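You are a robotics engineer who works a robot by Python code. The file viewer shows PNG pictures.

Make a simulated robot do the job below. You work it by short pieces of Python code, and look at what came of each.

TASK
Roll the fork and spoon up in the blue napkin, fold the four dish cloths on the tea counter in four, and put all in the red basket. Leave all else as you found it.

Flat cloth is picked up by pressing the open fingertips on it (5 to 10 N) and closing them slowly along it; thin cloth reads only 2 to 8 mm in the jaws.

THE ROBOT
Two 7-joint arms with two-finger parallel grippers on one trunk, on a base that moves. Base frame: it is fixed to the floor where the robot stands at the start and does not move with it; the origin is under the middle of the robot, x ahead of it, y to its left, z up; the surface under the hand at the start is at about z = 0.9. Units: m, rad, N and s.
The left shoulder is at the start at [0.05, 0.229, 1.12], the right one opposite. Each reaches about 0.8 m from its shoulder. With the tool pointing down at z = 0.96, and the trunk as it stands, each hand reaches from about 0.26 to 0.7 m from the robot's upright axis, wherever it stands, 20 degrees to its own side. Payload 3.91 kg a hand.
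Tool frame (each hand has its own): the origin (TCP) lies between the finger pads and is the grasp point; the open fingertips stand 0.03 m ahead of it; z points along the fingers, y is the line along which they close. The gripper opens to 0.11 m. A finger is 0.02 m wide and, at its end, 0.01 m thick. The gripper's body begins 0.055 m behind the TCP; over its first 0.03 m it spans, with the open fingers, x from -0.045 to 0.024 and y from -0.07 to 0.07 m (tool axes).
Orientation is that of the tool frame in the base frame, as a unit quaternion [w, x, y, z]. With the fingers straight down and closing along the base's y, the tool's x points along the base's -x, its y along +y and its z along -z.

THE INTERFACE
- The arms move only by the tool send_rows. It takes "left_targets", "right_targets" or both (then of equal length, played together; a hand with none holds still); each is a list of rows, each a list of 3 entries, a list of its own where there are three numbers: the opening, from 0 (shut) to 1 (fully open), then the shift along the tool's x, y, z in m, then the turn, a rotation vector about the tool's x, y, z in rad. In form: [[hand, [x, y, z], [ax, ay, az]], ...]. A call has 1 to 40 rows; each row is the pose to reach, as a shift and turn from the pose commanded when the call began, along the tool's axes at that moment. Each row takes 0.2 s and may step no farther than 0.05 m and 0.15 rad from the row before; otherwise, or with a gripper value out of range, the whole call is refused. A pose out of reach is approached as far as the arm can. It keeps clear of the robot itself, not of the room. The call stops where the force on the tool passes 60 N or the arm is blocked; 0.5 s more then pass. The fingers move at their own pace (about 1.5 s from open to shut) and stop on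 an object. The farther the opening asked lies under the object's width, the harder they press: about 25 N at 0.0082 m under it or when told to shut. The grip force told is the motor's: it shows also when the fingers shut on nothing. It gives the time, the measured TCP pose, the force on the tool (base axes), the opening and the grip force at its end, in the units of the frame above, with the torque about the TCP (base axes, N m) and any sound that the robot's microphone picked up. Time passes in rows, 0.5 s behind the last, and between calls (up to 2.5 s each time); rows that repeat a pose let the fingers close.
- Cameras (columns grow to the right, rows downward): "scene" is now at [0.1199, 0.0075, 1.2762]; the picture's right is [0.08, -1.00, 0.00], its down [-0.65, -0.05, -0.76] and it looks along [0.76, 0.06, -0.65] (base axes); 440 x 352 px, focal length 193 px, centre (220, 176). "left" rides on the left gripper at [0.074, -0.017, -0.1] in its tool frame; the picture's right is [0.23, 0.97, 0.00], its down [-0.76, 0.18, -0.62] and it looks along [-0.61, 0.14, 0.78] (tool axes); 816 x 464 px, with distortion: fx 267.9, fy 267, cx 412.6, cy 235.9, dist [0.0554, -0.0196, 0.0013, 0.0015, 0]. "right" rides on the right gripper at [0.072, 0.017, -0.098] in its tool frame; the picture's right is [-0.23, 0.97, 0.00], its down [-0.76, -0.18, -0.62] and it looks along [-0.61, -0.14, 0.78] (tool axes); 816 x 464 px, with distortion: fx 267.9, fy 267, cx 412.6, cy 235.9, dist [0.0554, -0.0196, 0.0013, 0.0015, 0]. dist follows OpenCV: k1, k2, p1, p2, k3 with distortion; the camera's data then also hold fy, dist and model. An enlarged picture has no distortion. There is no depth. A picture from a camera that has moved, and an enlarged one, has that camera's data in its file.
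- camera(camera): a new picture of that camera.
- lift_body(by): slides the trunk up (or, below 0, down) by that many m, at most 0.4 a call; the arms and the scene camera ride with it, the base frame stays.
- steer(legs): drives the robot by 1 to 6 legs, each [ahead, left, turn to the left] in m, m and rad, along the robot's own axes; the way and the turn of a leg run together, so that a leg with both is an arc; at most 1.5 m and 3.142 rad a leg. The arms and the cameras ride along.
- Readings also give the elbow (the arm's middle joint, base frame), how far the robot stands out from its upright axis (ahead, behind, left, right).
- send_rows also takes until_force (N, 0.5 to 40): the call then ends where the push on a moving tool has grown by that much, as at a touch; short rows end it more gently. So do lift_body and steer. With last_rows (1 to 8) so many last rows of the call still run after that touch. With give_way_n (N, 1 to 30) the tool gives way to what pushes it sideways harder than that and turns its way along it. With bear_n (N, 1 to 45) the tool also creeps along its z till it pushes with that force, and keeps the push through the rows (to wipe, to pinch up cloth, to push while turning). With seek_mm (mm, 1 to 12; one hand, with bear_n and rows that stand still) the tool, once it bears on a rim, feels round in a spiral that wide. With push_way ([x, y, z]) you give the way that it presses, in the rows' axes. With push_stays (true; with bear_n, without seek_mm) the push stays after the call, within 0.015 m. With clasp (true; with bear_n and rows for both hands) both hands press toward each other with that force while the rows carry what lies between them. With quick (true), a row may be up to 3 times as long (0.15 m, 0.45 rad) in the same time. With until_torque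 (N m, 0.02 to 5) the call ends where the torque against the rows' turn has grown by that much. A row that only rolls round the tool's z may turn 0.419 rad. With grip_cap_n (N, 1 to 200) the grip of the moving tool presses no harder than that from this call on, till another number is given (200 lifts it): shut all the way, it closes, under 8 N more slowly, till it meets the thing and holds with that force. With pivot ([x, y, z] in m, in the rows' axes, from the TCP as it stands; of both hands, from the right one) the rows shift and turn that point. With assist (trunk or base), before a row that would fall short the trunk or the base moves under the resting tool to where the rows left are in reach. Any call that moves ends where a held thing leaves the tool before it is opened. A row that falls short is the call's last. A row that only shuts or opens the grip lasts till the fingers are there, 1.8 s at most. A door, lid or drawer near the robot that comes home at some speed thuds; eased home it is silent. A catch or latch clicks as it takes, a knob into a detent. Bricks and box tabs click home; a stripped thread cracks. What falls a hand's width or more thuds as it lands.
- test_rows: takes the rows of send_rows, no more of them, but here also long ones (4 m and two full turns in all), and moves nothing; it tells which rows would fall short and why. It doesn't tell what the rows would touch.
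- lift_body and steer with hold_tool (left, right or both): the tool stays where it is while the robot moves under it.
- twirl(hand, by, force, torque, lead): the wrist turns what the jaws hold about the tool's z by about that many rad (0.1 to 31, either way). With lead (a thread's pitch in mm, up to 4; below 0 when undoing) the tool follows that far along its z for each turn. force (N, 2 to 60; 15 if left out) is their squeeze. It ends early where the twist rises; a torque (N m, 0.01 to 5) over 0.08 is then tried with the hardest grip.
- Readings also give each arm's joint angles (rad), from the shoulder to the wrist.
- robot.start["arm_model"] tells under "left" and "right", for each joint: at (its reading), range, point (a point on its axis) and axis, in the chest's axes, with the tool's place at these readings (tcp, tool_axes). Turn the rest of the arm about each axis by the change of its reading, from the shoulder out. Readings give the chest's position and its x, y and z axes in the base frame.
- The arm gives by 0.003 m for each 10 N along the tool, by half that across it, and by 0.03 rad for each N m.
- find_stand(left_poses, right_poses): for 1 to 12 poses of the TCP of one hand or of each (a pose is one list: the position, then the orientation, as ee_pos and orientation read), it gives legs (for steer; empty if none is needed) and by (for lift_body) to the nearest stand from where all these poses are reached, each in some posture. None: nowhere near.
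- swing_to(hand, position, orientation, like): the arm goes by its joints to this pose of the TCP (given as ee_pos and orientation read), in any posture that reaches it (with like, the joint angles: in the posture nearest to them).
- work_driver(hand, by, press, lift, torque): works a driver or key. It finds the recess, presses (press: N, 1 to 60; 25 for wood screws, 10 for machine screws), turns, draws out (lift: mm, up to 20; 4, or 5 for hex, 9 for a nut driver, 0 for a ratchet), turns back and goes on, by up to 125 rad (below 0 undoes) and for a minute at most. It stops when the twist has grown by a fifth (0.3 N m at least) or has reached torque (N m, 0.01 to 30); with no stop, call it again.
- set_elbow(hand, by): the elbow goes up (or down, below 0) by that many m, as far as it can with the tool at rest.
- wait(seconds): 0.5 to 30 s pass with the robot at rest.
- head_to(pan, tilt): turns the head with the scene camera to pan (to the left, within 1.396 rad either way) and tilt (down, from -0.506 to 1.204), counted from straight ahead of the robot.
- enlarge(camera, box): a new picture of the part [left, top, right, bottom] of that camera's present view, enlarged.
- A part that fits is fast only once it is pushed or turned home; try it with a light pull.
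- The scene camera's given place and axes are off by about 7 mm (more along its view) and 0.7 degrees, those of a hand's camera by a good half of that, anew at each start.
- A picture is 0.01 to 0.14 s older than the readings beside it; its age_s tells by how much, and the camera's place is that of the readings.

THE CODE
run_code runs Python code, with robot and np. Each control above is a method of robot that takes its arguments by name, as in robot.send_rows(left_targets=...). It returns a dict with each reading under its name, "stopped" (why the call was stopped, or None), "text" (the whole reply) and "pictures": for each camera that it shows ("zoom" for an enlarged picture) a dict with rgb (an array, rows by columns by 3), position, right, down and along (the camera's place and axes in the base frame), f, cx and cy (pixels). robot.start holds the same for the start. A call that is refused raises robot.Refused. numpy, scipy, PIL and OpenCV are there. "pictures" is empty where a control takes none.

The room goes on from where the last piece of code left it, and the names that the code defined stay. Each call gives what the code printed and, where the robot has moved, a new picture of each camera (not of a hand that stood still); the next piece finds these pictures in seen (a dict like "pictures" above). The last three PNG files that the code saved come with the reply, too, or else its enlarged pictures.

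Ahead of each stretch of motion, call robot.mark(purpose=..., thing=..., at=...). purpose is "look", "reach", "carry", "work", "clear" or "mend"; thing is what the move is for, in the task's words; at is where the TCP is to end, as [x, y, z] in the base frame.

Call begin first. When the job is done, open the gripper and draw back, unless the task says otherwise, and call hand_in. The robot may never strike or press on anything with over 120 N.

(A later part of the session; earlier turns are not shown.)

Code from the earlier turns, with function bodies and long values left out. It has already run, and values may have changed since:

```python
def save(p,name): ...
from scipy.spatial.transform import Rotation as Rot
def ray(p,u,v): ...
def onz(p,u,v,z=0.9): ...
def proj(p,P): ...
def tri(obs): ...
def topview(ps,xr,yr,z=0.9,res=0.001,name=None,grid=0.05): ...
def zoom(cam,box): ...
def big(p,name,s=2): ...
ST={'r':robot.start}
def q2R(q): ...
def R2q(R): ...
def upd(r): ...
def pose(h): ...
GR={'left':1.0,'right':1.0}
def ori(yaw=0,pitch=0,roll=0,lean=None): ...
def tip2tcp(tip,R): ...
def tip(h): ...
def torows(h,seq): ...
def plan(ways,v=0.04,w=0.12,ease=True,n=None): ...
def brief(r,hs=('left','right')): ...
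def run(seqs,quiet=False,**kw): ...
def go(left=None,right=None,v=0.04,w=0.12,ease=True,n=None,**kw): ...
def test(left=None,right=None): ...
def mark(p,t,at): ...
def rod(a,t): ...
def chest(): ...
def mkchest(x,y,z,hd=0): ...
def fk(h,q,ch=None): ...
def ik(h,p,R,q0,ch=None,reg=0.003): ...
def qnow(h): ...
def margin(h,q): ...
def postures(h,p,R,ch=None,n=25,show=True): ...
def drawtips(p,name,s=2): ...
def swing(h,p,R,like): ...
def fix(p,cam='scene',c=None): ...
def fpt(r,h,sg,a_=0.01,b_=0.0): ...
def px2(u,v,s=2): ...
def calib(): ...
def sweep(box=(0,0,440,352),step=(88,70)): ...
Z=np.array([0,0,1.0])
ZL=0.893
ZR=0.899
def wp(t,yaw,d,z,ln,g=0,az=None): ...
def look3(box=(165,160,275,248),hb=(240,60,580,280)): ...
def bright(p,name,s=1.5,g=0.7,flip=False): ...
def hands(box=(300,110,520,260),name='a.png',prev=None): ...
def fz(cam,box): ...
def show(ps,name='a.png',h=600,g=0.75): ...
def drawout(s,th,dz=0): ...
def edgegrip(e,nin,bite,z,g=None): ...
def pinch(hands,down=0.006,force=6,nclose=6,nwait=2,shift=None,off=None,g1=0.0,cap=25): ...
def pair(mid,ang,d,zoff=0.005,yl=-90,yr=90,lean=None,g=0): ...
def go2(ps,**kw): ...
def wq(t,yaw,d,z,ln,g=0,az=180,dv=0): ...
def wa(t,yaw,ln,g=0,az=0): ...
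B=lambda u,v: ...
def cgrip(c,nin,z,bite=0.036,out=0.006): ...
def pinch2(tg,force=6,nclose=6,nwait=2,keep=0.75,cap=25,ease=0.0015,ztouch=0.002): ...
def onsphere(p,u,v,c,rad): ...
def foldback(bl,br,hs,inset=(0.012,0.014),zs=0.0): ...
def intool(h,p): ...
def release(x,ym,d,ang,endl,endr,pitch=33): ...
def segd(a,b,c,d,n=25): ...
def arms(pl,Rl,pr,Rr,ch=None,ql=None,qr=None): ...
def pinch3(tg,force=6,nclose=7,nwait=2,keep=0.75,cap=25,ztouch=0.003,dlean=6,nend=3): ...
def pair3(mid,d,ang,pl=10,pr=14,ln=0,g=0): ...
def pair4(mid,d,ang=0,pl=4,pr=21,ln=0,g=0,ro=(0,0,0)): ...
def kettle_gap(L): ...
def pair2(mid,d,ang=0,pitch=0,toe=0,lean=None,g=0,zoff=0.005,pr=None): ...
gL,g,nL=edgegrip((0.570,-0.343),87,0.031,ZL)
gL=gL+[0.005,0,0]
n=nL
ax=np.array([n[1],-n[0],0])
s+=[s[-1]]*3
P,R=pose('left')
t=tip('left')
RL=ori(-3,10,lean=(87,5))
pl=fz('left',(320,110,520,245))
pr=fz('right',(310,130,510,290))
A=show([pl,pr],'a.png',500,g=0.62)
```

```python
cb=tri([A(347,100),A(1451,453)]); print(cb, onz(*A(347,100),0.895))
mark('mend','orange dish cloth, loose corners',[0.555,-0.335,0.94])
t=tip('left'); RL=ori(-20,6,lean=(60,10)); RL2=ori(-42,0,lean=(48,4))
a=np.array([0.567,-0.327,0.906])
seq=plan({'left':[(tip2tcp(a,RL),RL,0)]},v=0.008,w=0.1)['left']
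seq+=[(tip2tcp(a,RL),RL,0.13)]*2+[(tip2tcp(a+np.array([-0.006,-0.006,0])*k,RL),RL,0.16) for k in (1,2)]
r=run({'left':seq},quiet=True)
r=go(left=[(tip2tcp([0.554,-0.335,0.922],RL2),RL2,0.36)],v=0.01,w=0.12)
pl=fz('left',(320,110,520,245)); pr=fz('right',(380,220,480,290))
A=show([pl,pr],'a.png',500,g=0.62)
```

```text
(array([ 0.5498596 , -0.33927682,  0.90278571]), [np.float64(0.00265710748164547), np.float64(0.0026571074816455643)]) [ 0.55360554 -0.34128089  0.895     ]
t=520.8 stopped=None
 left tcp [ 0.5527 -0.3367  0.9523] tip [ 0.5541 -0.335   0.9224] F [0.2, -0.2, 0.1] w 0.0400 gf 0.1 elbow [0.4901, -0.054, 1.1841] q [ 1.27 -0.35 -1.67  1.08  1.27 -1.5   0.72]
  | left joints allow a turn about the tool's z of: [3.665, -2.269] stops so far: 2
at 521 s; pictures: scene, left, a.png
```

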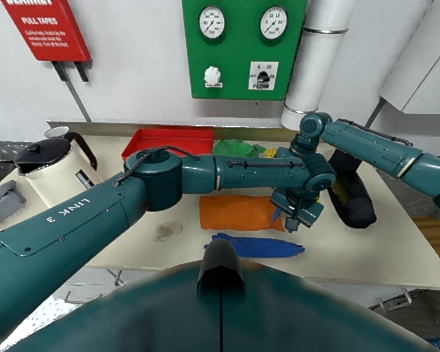

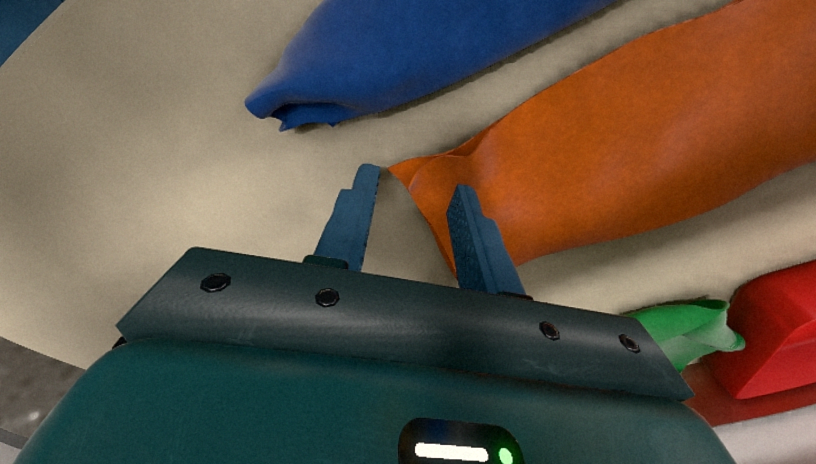

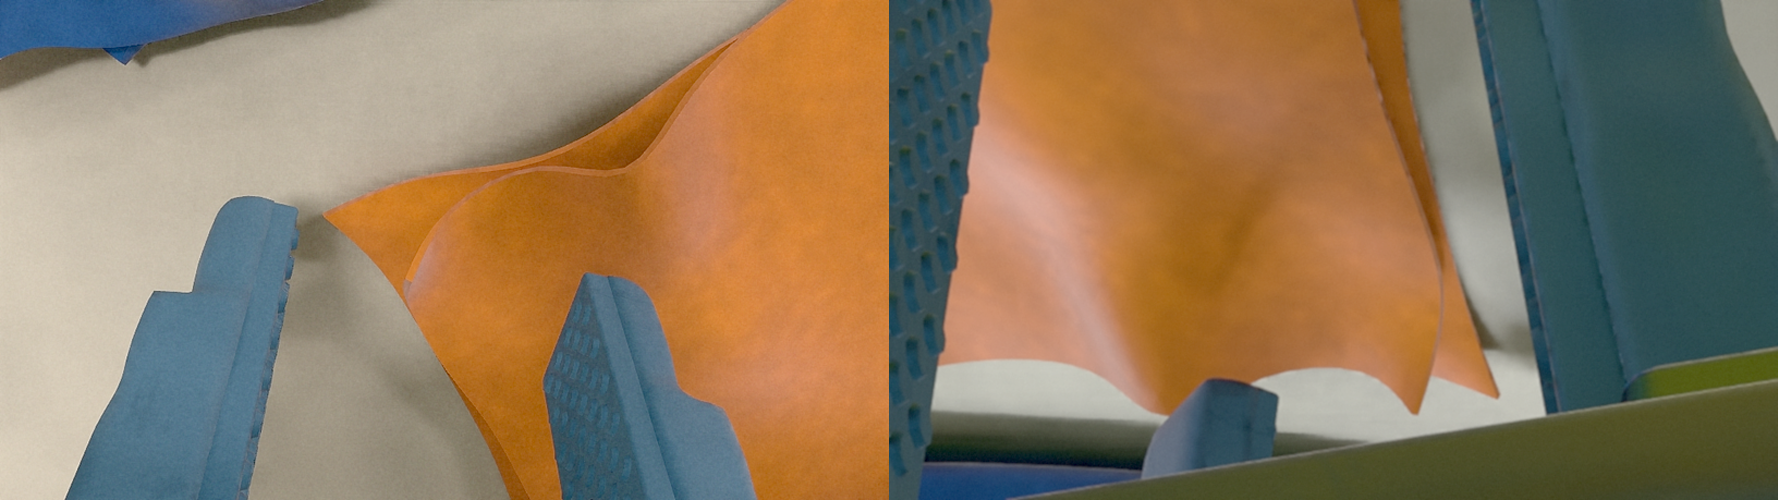

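```python
cb=tri([A(324,214),A(1498,397)]); ct=tri([A(408,281),A(1416,413)]); print(cb,ct); print(intool('left',cb[0]),intool('left',ct[0]))
print(onz(*A(324,214),0.9),onz(*A(408,281),0.91))
```

```text
(array([ 0.5441726 , -0.34352534,  0.90039923]), [np.float64(0.0027102839856123612), np.float64(0.0027102839856122164)]) (array([ 0.55633893, -0.33563939,  0.91127265]), [np.float64(0.002554859752564587), np.float64(0.0025548597525644682)])
[ 0.0016 -0.0146  0.051 ] [-0.0021  0.0002  0.0411]
[ 0.54360349 -0.3462634   0.9       ] [ 0.55625304 -0.33837029  0.91      ]
at 521 s; pictures: none, as the robot has not moved
```

```python
gL,g,nL=cgrip((0.5440,-0.3455),46,ZL,bite=0.036,out=0.007); RL=ori(-44,0,lean=(46,4))
run(plan({'left':[(tip2tcp(gL+0.012*Z,RL),RL,g)]},v=0.012,ease=False),quiet=True)
r=pinch3({'left':(gL,RL,nL)},nclose=7,keep=0.55,dlean=2,ztouch=0.002,force=5)
pl=fz('left',(320,110,520,245)); pr=fz('right',(350,200,480,290))
A=show([pl,pr],'a.png',500,g=0.62)
```

```text
t=524.6 stopped=None
 left tcp [ 0.5603 -0.3303  0.9286] tip [ 0.5624 -0.3282  0.8987] F [-0.8, -0.6, 4.9] w 0.0025 gf 25.1 elbow [0.4871, -0.0552, 1.173] q [ 1.24 -0.35 -1.7   1.03  1.23 -1.47  0.67]
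  | left joints allow a turn about the tool's z of: [3.665, -2.443] stops so far: 2
at 525 s; pictures: scene, left, a.png
```

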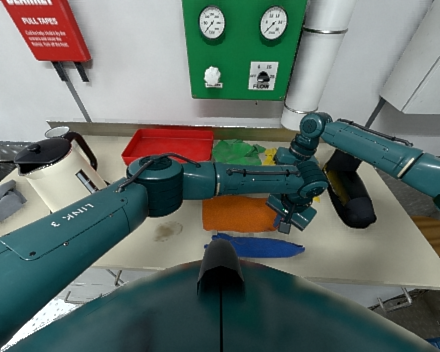

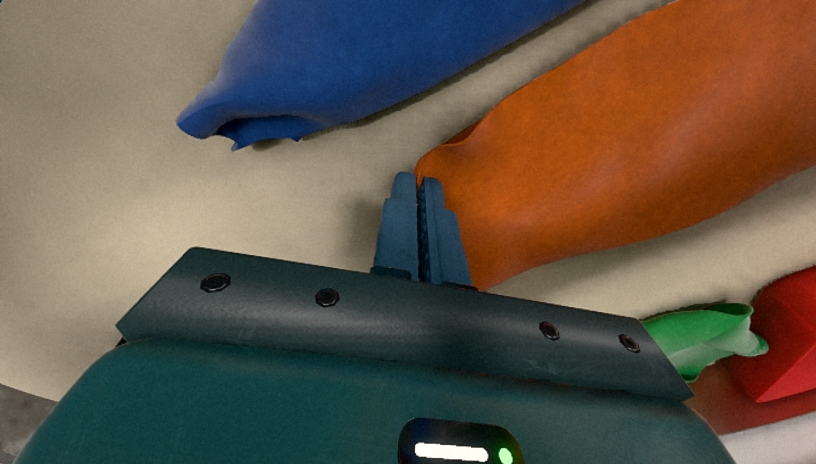

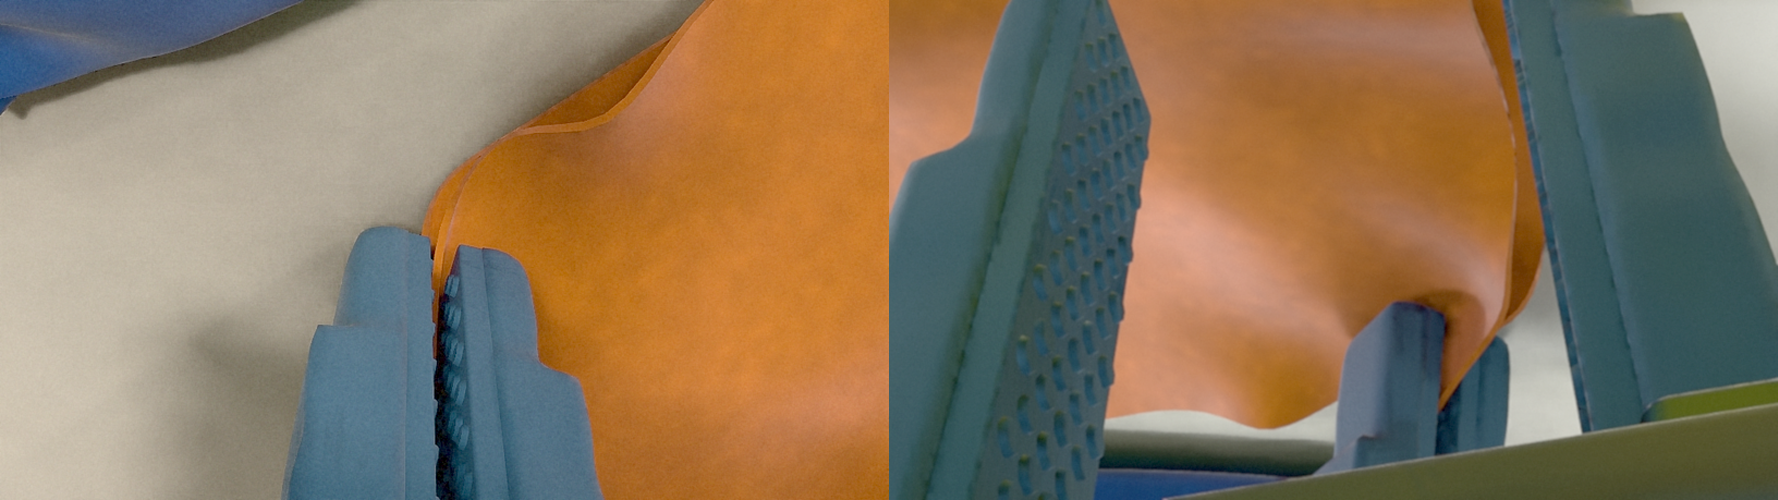

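```python
mark('reach','orange dish cloth, end of the spine',[0.662,-0.335,0.94])
t=tip('left'); RL=ori(-12,18,lean=(87,3)); RR=ori(177,5,lean=(87,4))
gR,g,nR=edgegrip((0.664,-0.343),87,0.027,ZR)
wl=[(tip2tcp(t+[-0.003,0,0.008],RL),RL,0)]; wr=[(tip2tcp(gR+[0.002,0,0.028],RR),RR,g)]
test(wl,wr); ql,qr,L,Rt,e=arms(wl[0][0],RL,wr[0][0],RR); print('gap %.3f'%segd(L[3],L[5],Rt[3],Rt[5]))
r=go(left=wl,right=wr,v=0.015,w=0.12)
pr=fz('right',(310,120,510,280)); A=show([pr],'a.png',500,g=0.62)
```

```text
every row is in reach
gap 0.153
t=526.4 stopped=None
 left tcp [ 0.5505 -0.3269  0.9344] tip [ 0.5597 -0.3272  0.9058] F [0.1, -0.1, 0.5] w 0.0025 gf 25.5 elbow [0.4938, -0.0281, 1.1629] q [ 1.22 -0.26 -1.73  1.33  0.94 -1.45  1.47]
 right tcp [ 0.6699 -0.3353  0.9562] tip [ 0.6672 -0.3331  0.9264] F [-0.4, 0.2, 0.7] w 0.0369 gf 0.0 elbow [0.466, -0.5509, 1.1751] q [ 1.2   0.62 -1.39  1.44  1.39 -1.5  -2.3 ]
  | left joints allow a turn about the tool's z of: [4.538, -1.92] right joints allow a turn about the tool's z of: [5.411, -0.698] stops so far: 2
at 526 s; pictures: scene, right, left, a.png
```

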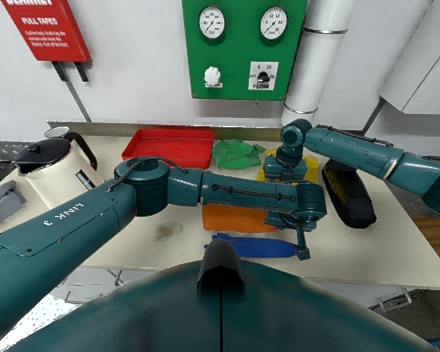

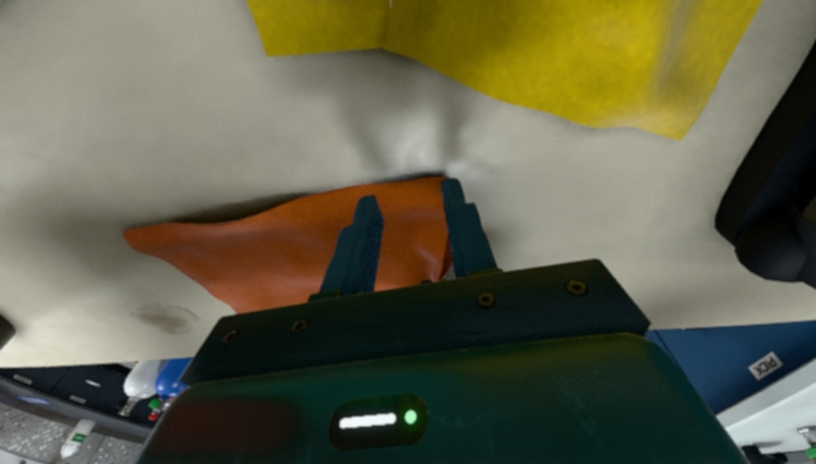

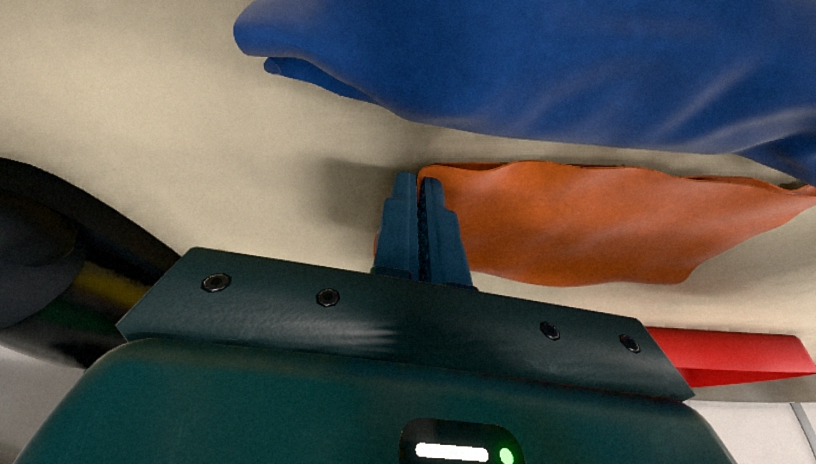

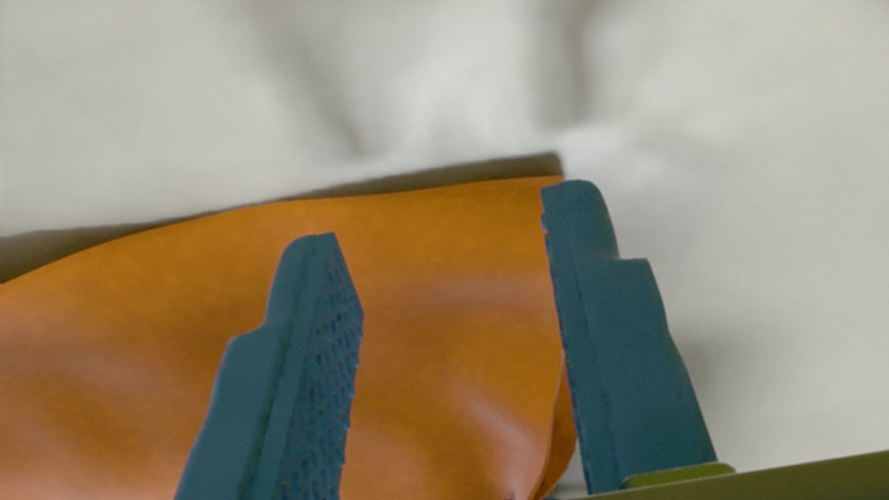

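```python
for z_ in (0.898,0.905): print(onz(*A(565,177),z_).round(4),onz(*A(562,350),z_).round(4),onz(*A(578,440),z_).round(4))
e=onz(*A(565,177),0.903)
gR,g,nR=edgegrip((e[0]-0.012,e[1]+0.001),87,0.027,ZR); print(gR,g)
run(plan({'right':[(tip2tcp(gR+0.013*Z,RR),RR,g)]},v=0.012,ease=False),quiet=True)
pr0=fz('right',(310,120,510,280))
r=pinch3({'right':(gR,RR,nR)},nclose=6,keep=0.6,dlean=0,ztouch=0.003,force=5)
pr=fz('right',(310,120,510,280)); A=show([pr0,pr],'a.png',500,g=0.62)
```

```text
[ 0.6605 -0.3551  0.898 ] [ 0.6142 -0.3457  0.898 ] [ 0.5812 -0.3438  0.898 ]
[ 0.6648 -0.3555  0.905 ] [ 0.6207 -0.3466  0.905 ] [ 0.5893 -0.3447  0.905 ]
[ 0.65204589 -0.34490865  0.899     ] 0.31818181818181823
t=530.1 stopped=None
 right tcp [ 0.6557 -0.3368  0.933 ] tip [ 0.6533 -0.3346  0.9032] F [-0.7, -0.4, 5.2] w 0.0069 gf 5.2 elbow [0.4569, -0.5569, 1.1639] q [ 1.14  0.65 -1.4   1.48  1.35 -1.45 -2.27]
  | right joints allow a turn about the tool's z of: [5.411, -0.698] stops so far: 2
at 530 s; pictures: scene, right, a.png
```

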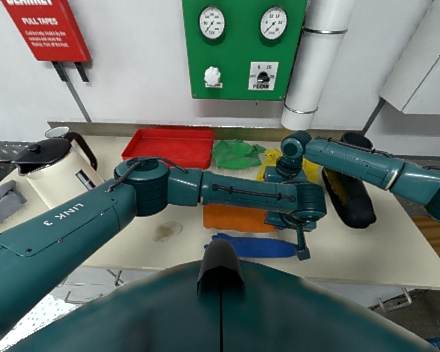

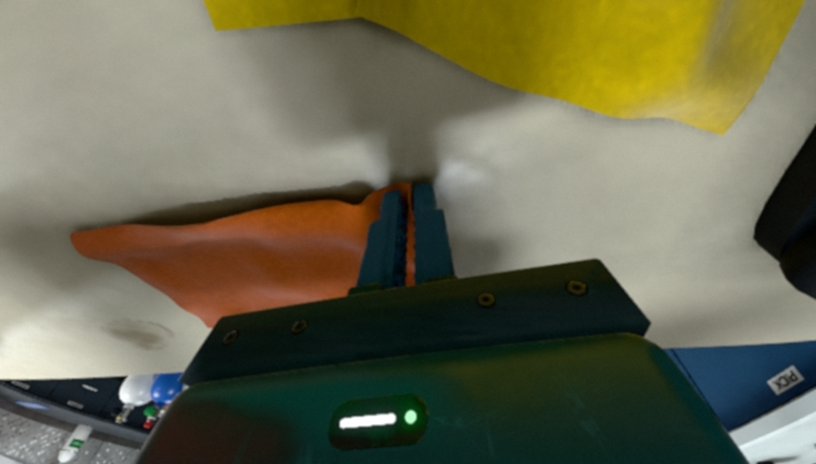

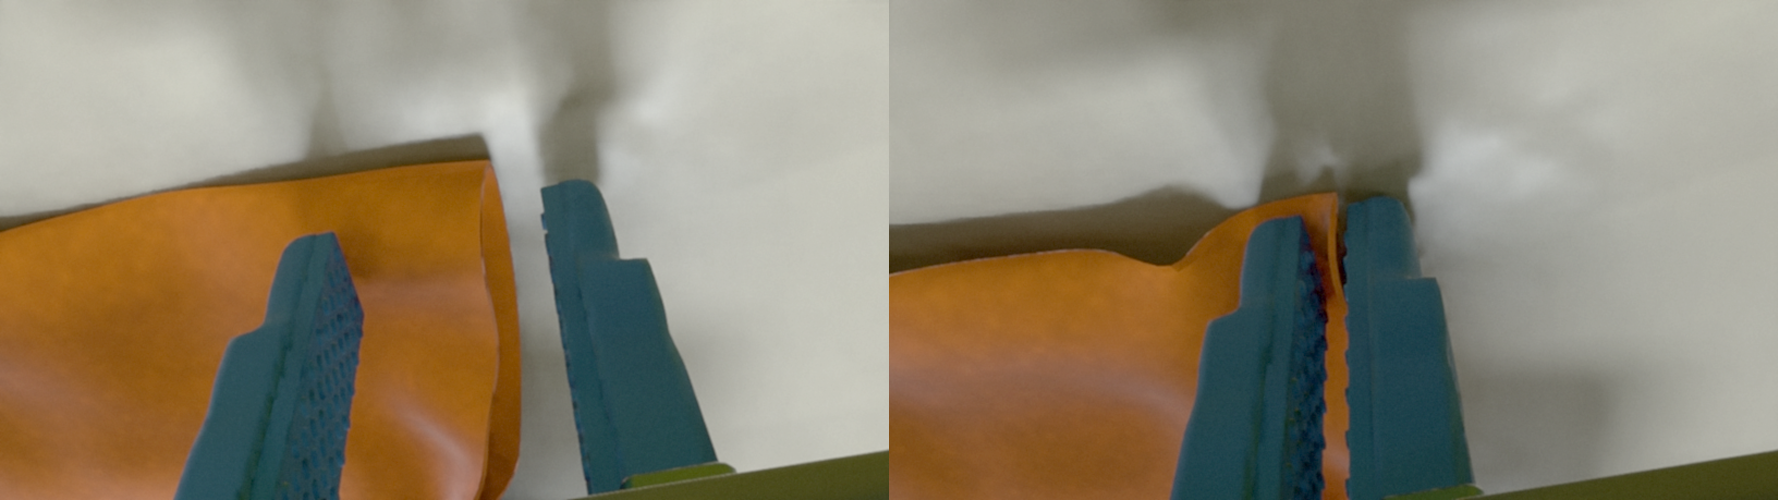

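```python
import inspect
print(tip('left'), tip('right'), GR)
```

```text
[ 0.55934916 -0.32713152  0.90573108] [ 0.65330026 -0.3345796   0.90317868] {'left': np.float64(0.0), 'right': np.float64(0.0)}
at 530 s; pictures: none, as the robot has not moved
```

```python
pl=robot.camera(camera='left')['pictures']['left']; pr=robot.camera(camera='right')['pictures']['right']
A=show([fix(pl,'left'),fix(pr,'right')],'a.png',h=520)
hands(name='b.png')
p=fz('scene',[200,110,360,240]); show([p],'c.png',h=800)
brief(ST['r'])
```

```text
t=530.1 stopped=None
 left tcp [ 0.5502 -0.3268  0.9343] tip [ 0.5593 -0.3271  0.9057] F [0.1, -0.3, 0.6] w 0.0025 gf 25.2 elbow [0.4938, -0.0281, 1.1629] q [ 1.22 -0.26 -1.73  1.33  0.94 -1.45  1.46]
 right tcp [ 0.6557 -0.3368  0.933 ] tip [ 0.6533 -0.3346  0.9032] F [-0.7, -0.4, 5.2] w 0.0069 gf 5.2 elbow [0.4569, -0.5569, 1.1639] q [ 1.14  0.65 -1.4   1.48  1.35 -1.45 -2.27]
  | right joints allow a turn about the tool's z of: [5.411, -0.698] stops so far: 2
at 530 s; pictures: a.png, b.png, c.png
```

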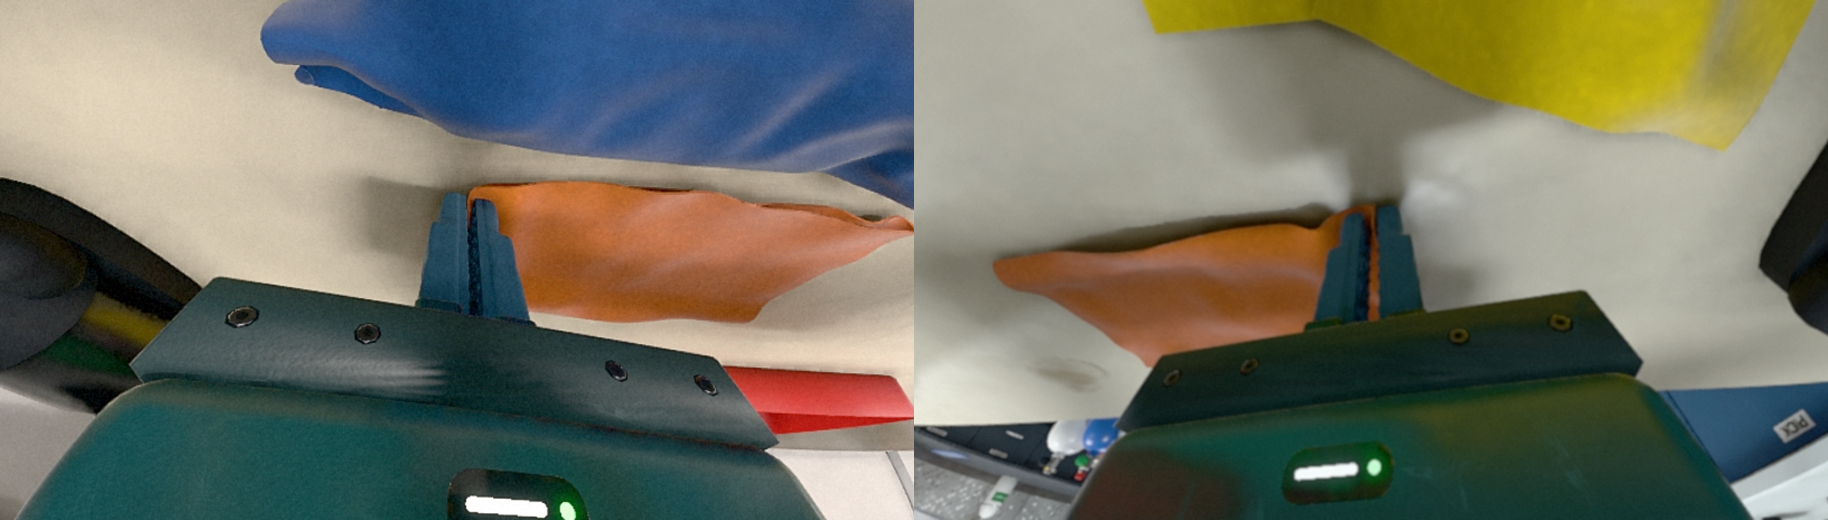

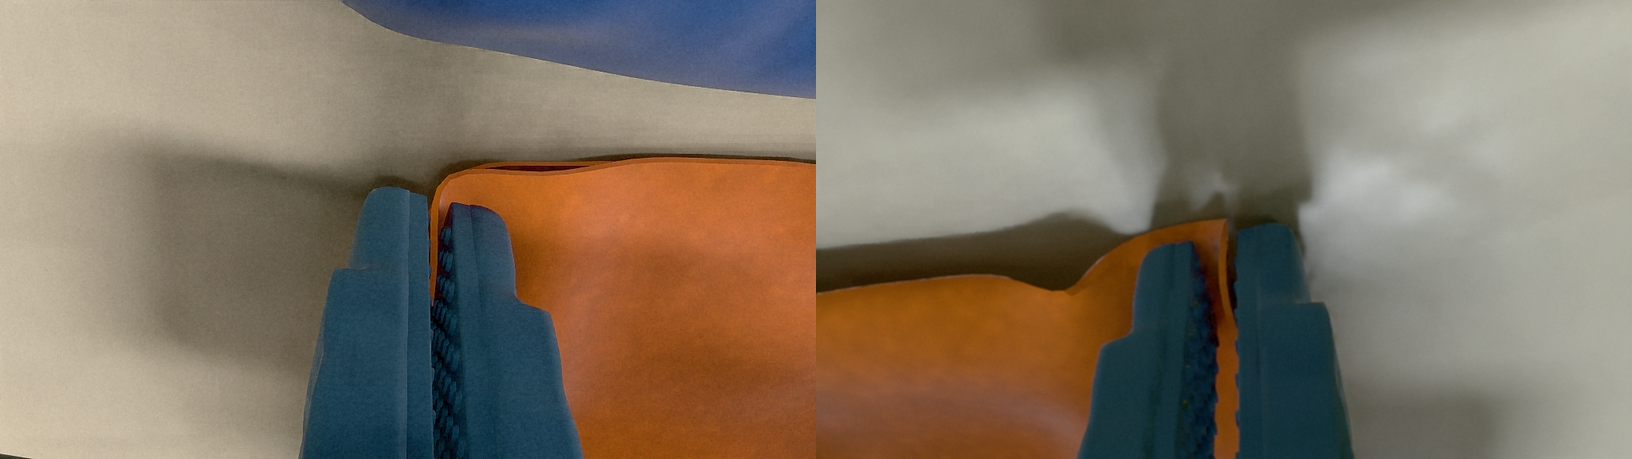

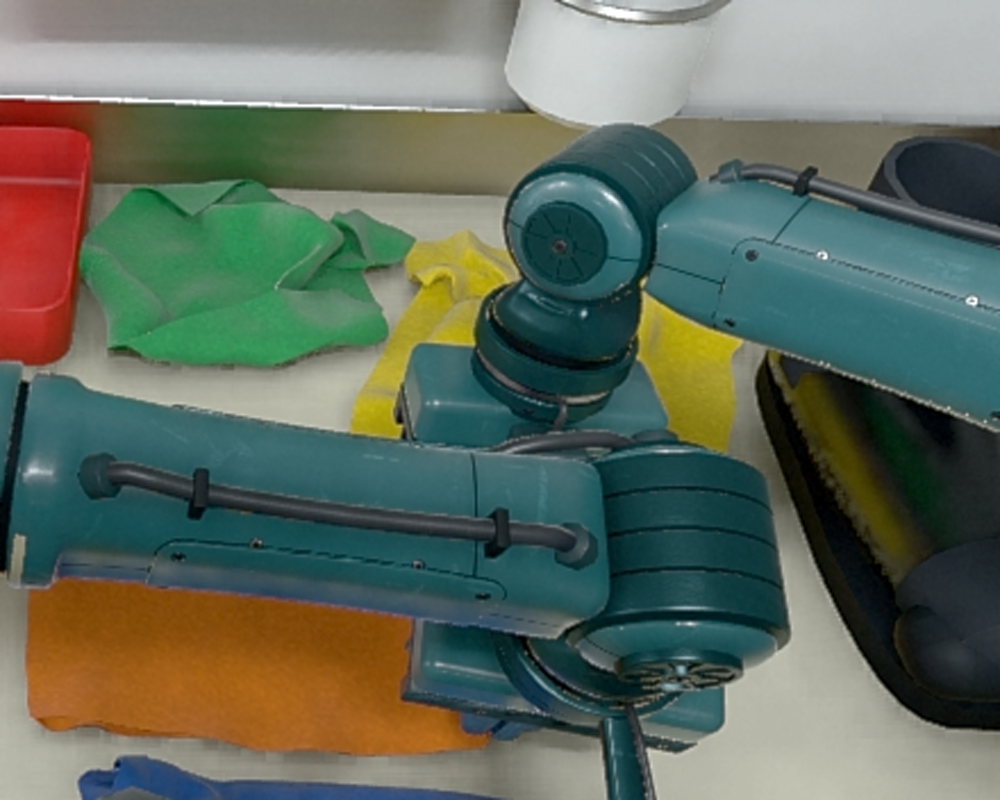

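```python
RR=pose('right')[1]; t0=tip('right')
mark('reach','orange dish cloth',tip2tcp(t0+0.014*Z,RR))
seq=[(tip2tcp(t0+dz*Z,RR),RR,0.0) for dz in (0.0,0.0005,0.001,0.001,0.001,0.002,0.006,0.012,0.014)]
r=run({'right':seq},grip_cap_n=25)
hands(name='b.png');
```

```text
t=532.4 stopped=None
 right tcp [ 0.6548 -0.3364  0.9454] tip [ 0.6523 -0.3342  0.9156] F [-0.4, 0.3, 0.7] w 0.0019 gf 24.8 elbow [0.4571, -0.5591, 1.169] q [ 1.16  0.65 -1.39  1.51  1.36 -1.48 -2.26]
  | right joints allow a turn about the tool's z of: [5.585, -0.698] stops so far: 2
at 532 s; pictures: scene, right, b.png
```

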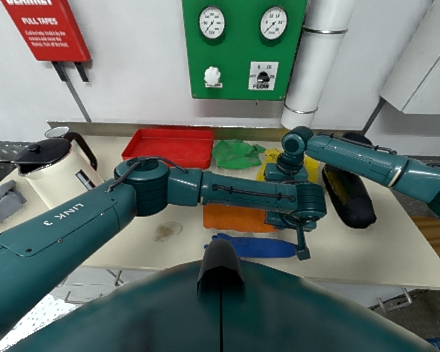

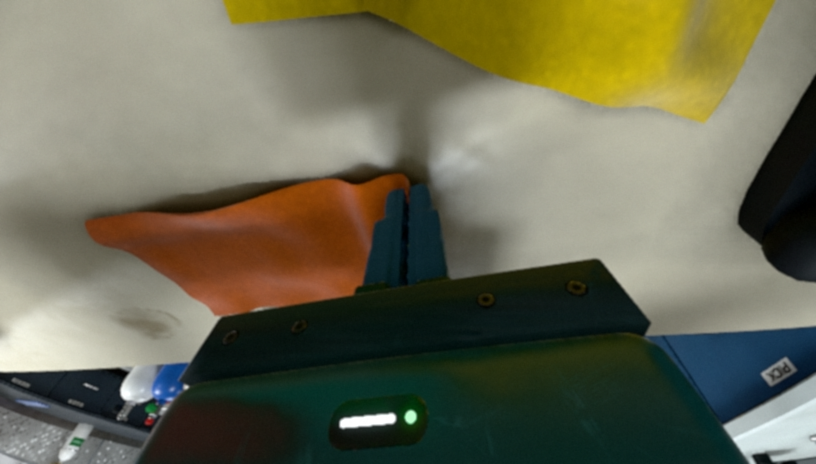

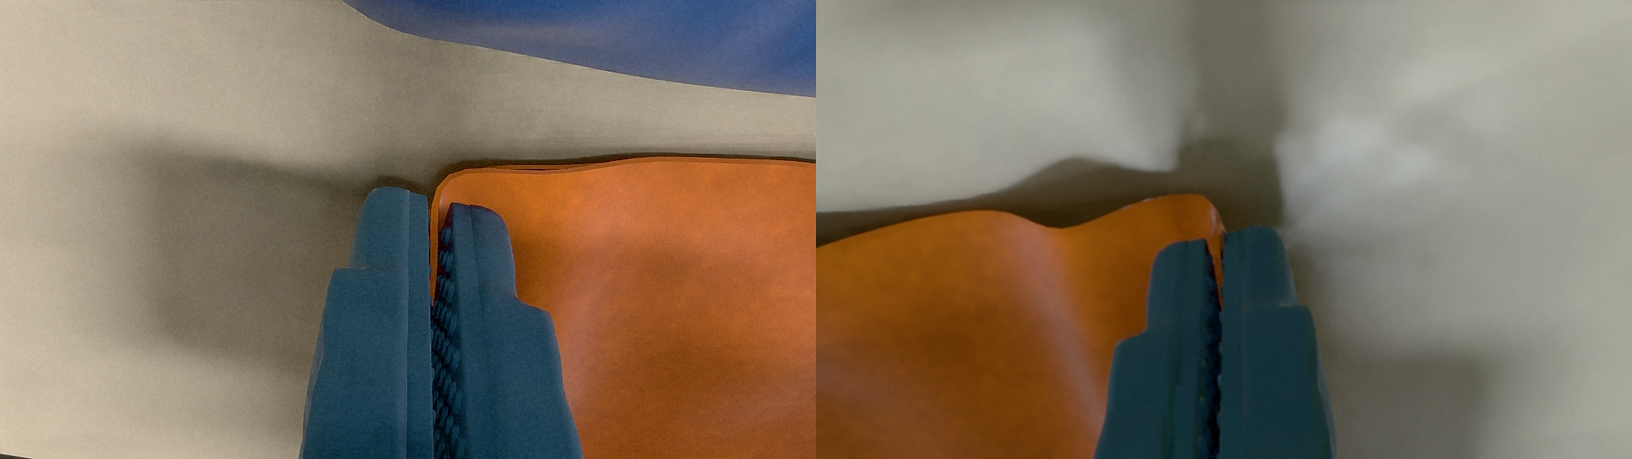

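```python
def pairx(mid,d,ang,yl=0,pl=4,pr=21,ln=0,g=0,lnaz=None,ro=(0,0,0)):
    v=np.array([-np.sin(np.radians(ang)),np.cos(np.radians(ang)),0]); m=np.array(mid,float)
    az=ang if lnaz is None else lnaz
    Rl=ori(-90+ang+yl,pl,lean=(az,ln)); Rr=ori(90+ang,pr,lean=(az,ln))
    return (tip2tcp(m+v*d/2,Rl),Rl,g),(tip2tcp(m-v*d/2+0.005*Z+np.array(ro),Rr),Rr,g)
def chk(ps):
    ql=qr=None
    for a,b in ps:
        ql,qr,L,Rt,e=arms(a[0],a[1],b[0],b[1],ql=ql,qr=qr)
        print(np.round(a[0],3),np.round(b[0],3),'err %.4f'%e,'ql',np.round(ql,2),'qr',np.round(qr,2))
    return L,Rt
path=[pairx((0.606,-0.325,0.94),0.094,87,yl=-8,pl=16,pr=6,ln=3),
      pairx((0.606,-0.28,1.03),0.094,80,yl=-4,pl=14,pr=9,ln=2),
      pairx((0.606,-0.20,1.115),0.093,58,pl=11,pr=13),
      pairx((0.61,-0.10,1.155),0.092,28,pl=7,pr=18),
      pairx((0.615,0.0,1.16),0.092,0,pl=4,pr=21)]
L,Rt=chk(path); print(np.round(L,3))
t=test([p[0] for p in path],[p[1] for p in path])
```

```text
[ 0.551 -0.322  0.969] [ 0.656 -0.329  0.975] err 0.0000 ql [ 1.27 -0.24 -1.66  1.37  1.01 -1.52  1.46] qr [ 1.21  0.63 -1.38  1.52  1.4  -1.56 -2.24]
[ 0.552 -0.271  1.059] [ 0.657 -0.29   1.065] err 0.0000 ql [ 1.4  -0.06 -1.5   1.64  1.17 -1.67  1.42] qr [ 1.36  0.54 -1.31  1.5   1.54 -1.74 -2.02]
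[ 0.562 -0.172  1.144] [ 0.651 -0.228  1.149] err 0.0000 ql [ 1.49  0.27 -1.29  1.89  1.41 -1.74  1.01] qr [ 1.5   0.38 -1.25  1.4   1.69 -1.84 -1.52]
[ 0.587 -0.056  1.185] [ 0.636 -0.149  1.189] err 0.0000 ql [ 1.5   0.58 -1.13  1.9   1.61 -1.85  0.23] qr [ 1.55  0.26 -1.21  1.4   1.74 -1.72 -0.87]
[0.615 0.048 1.19 ] [ 0.615 -0.057  1.193] err 0.0000 ql [ 1.48  0.79 -1.09  1.8   1.64 -1.93 -0.56] qr [ 1.56  0.09 -1.23  1.44  1.6  -1.55 -0.22]
[[0.219 0.007 1.268]
 [0.219 0.071 1.268]
 [0.284 0.138 1.263]
 [0.449 0.28  1.257]
 [0.513 0.218 1.297]
 [0.615 0.061 1.379]
 [0.615 0.057 1.325]]
every row is in reach
at 532 s; pictures: scene
```

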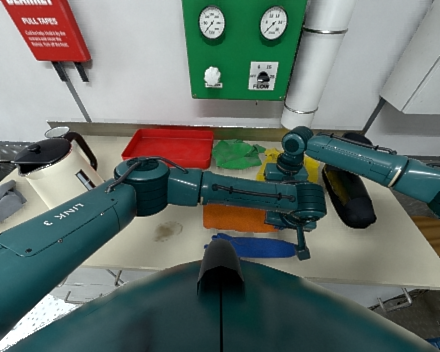

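```python
def gaps(ps):
    ql=qr=None; out=[]
    for a,b in ps:
        ql,qr,L,Rt,e=arms(a[0],a[1],b[0],b[1],ql=ql,qr=qr)
        g=min(segd(L[i],L[j],Rt[k],Rt[l]) for i,j in ((3,5),(5,6)) for k,l in ((3,5),(5,6)))
        out.append((round(g,3),round(kettle_gap(L),3),round(e,4)))
    return out
print(gaps(path))
if min(g[0] for g in gaps(path))>0.08:
    mark('work','orange dish cloth',path[1][0][0])
    r=go2(path[:2],v=0.03,grip_cap_n=25)
    hands(box=(200,60,620,300),name='b.png');
```

```text
[(np.float64(0.139), np.float64(0.277), np.float64(0.0)), (np.float64(0.155), np.float64(0.237), np.float64(0.0)), (np.float64(0.162), np.float64(0.186), np.float64(0.0)), (np.float64(0.163), np.float64(0.176), np.float64(0.0)), (np.float64(0.163), np.float64(0.196), np.float64(0.0))]
t=534.1 stopped=None
 left tcp [ 0.5523 -0.2701  1.0582] tip [ 0.5595 -0.2709  1.0291] F [0.2, -0.4, 0.2] w 0.0025 gf 25.2 elbow [0.5229, 0.0341, 1.218] q [ 1.4  -0.06 -1.5   1.65  1.16 -1.66  1.42]
 right tcp [ 0.6566 -0.2909  1.0648] tip [ 0.6521 -0.289   1.0352] F [-0.8, 0.4, 0.9] w 0.0019 gf 25.2 elbow [0.4899, -0.5281, 1.212] q [ 1.35  0.53 -1.29  1.5   1.52 -1.75 -2.02]
  | left joints allow a turn about the tool's z of: [4.363, -1.745] right joints allow a turn about the tool's z of: [5.061, -0.873] stops so far: 2
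at 534 s; pictures: scene, right, left, b.png
```

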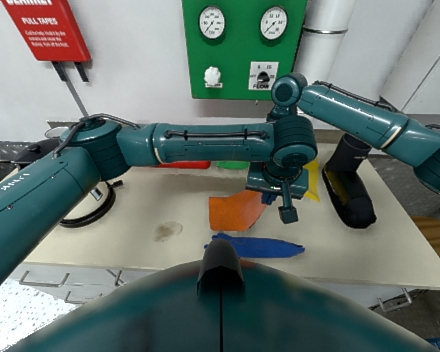

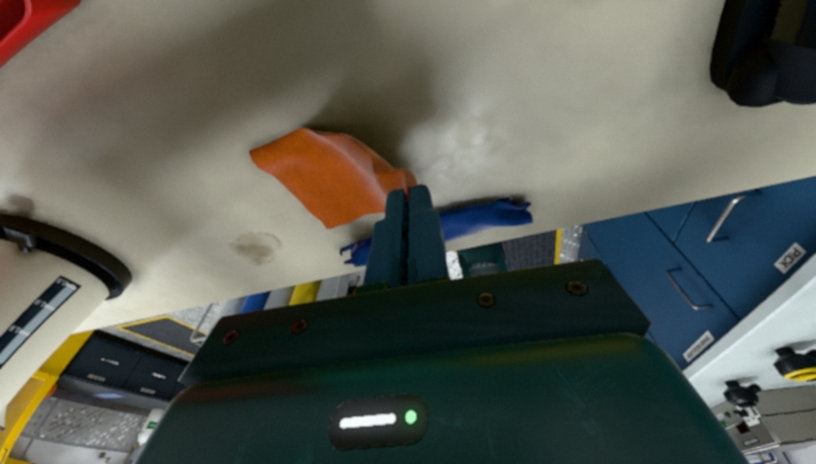

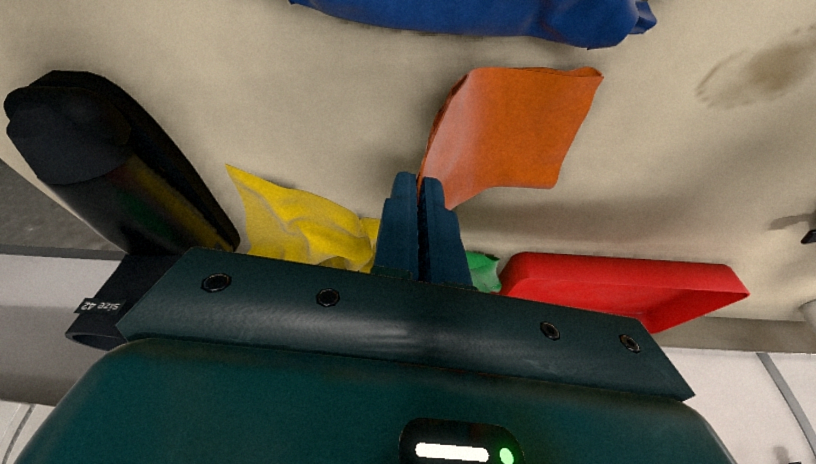

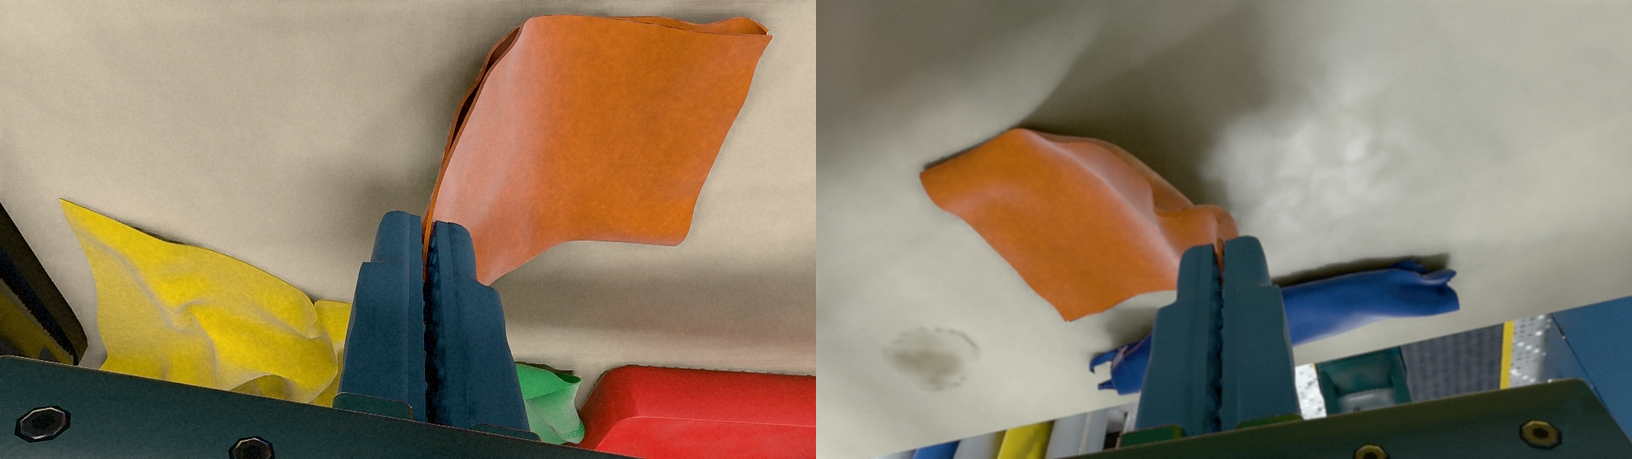

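```python
mark('work','orange dish cloth',path[-1][0][0])
r=go2(path[2:],v=0.03,grip_cap_n=25)
p=fz('scene',[100,110,260,260]); 
A=show([p],'c.png',h=800)
hands(box=(200,60,620,300),name='b.png');
```

```text
t=537.5 stopped=None
 left tcp [0.6145 0.0481 1.19  ] tip [0.6145 0.0459 1.1601] F [0.0, -0.5, -0.1] w 0.0025 gf 25.0 elbow [0.4419, 0.2881, 1.283] q [ 1.61  0.83 -1.26  1.8   1.72 -1.83 -0.57]
 right tcp [ 0.6171 -0.0559  1.1933] tip [ 0.6171 -0.0452  1.1653] F [-1.0, 0.6, -0.1] w 0.0019 gf 24.7 elbow [0.529, -0.3971, 1.2819] q [ 1.59  0.09 -1.27  1.42  1.64 -1.52 -0.23]
  | left joints allow a turn about the tool's z of: [2.443, -3.491] right joints allow a turn about the tool's z of: [3.142, -2.793] stops so far: 2
at 538 s; pictures: scene, right, left, c.png, b.png
```

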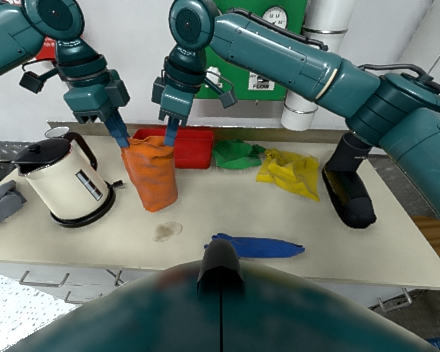

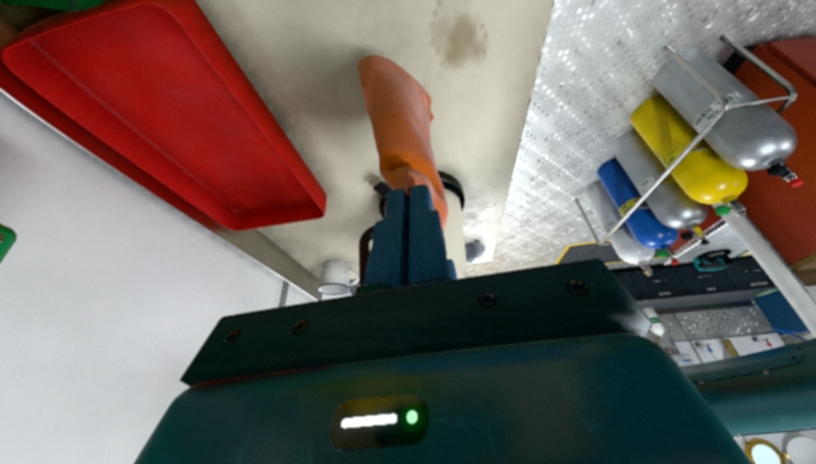

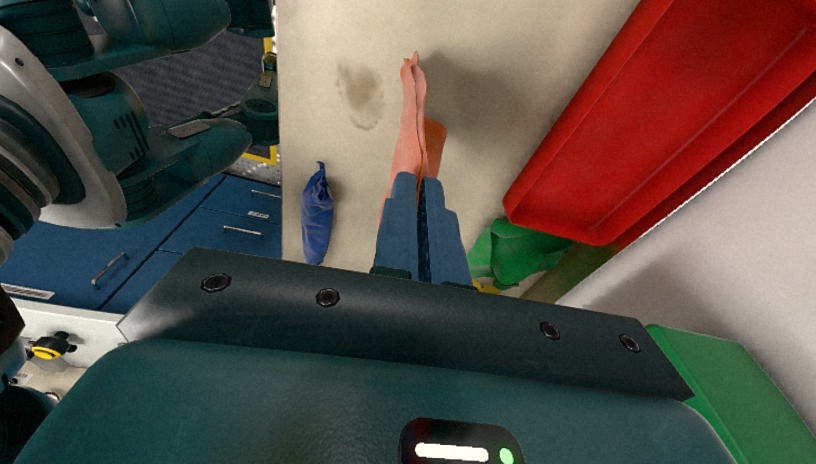

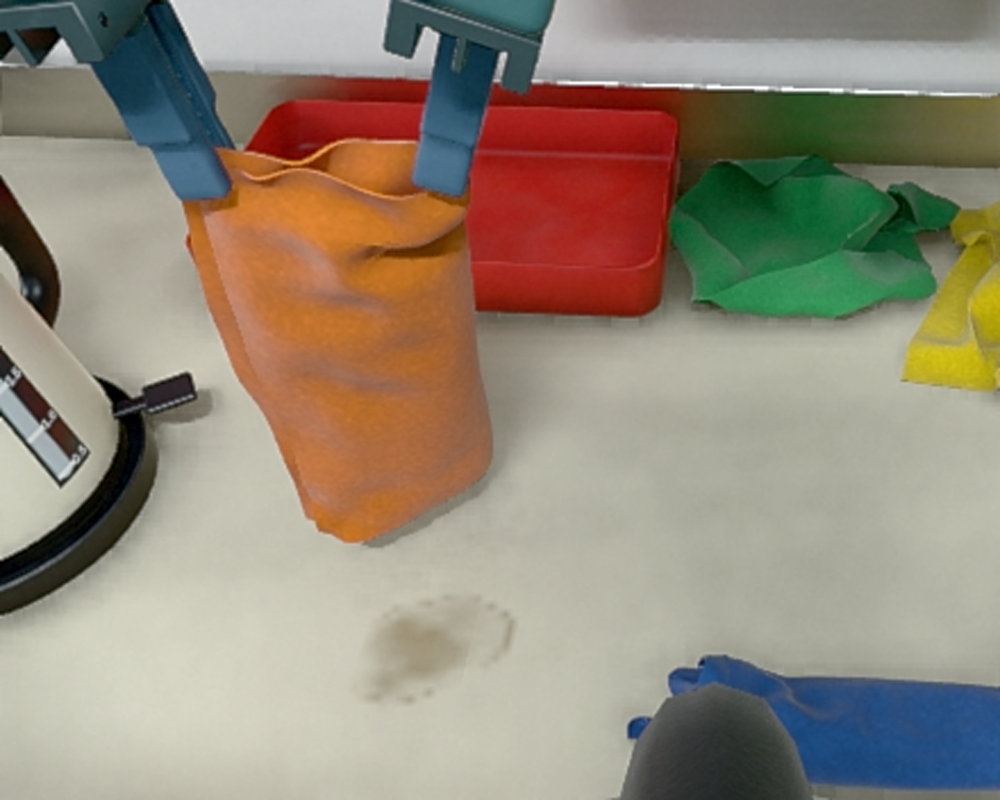

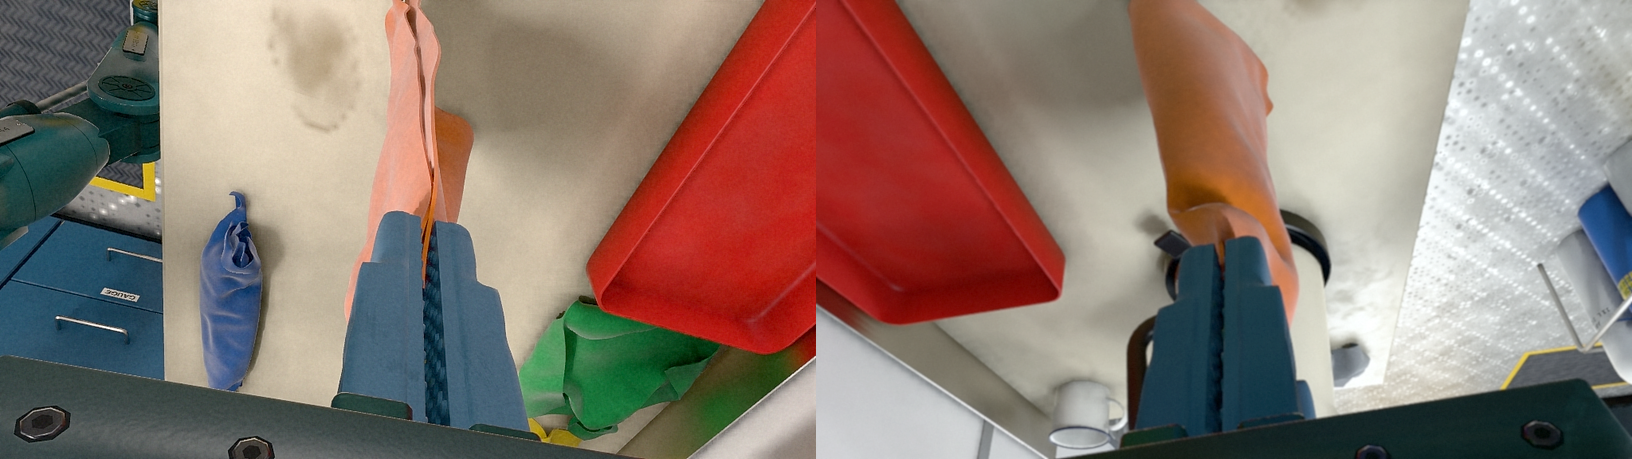

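```python
P=pairx((0.615,0.0,1.158),0.103,0,pl=4,pr=21)
mark('work','orange dish cloth',P[0][0])
r=go2([P],v=0.005)
p=fz('scene',[100,110,260,260]); 
A=show([p],'c.png',h=800)
hands(box=(200,20,620,260),name='b.png');
```

```text
t=539.3 stopped=None
 left tcp [0.6148 0.0517 1.1882] tip [0.6148 0.0496 1.1583] F [0.0, -4.2, 0.5] w 0.0025 gf 25.3 elbow [0.4401, 0.29, 1.2821] q [ 1.6   0.84 -1.26  1.8   1.71 -1.83 -0.59]
 right tcp [ 0.6147 -0.0623  1.1906] tip [ 0.6147 -0.0515  1.1626] F [-0.9, 4.5, -0.1] w 0.0019 gf 25.1 elbow [0.5291, -0.405, 1.2781] q [ 1.58  0.12 -1.27  1.46  1.63 -1.52 -0.22]
  | left joints allow a turn about the tool's z of: [2.269, -3.665] right joints allow a turn about the tool's z of: [3.142, -2.793] stops so far: 2
at 540 s; pictures: scene, right, left, c.png, b.png
```

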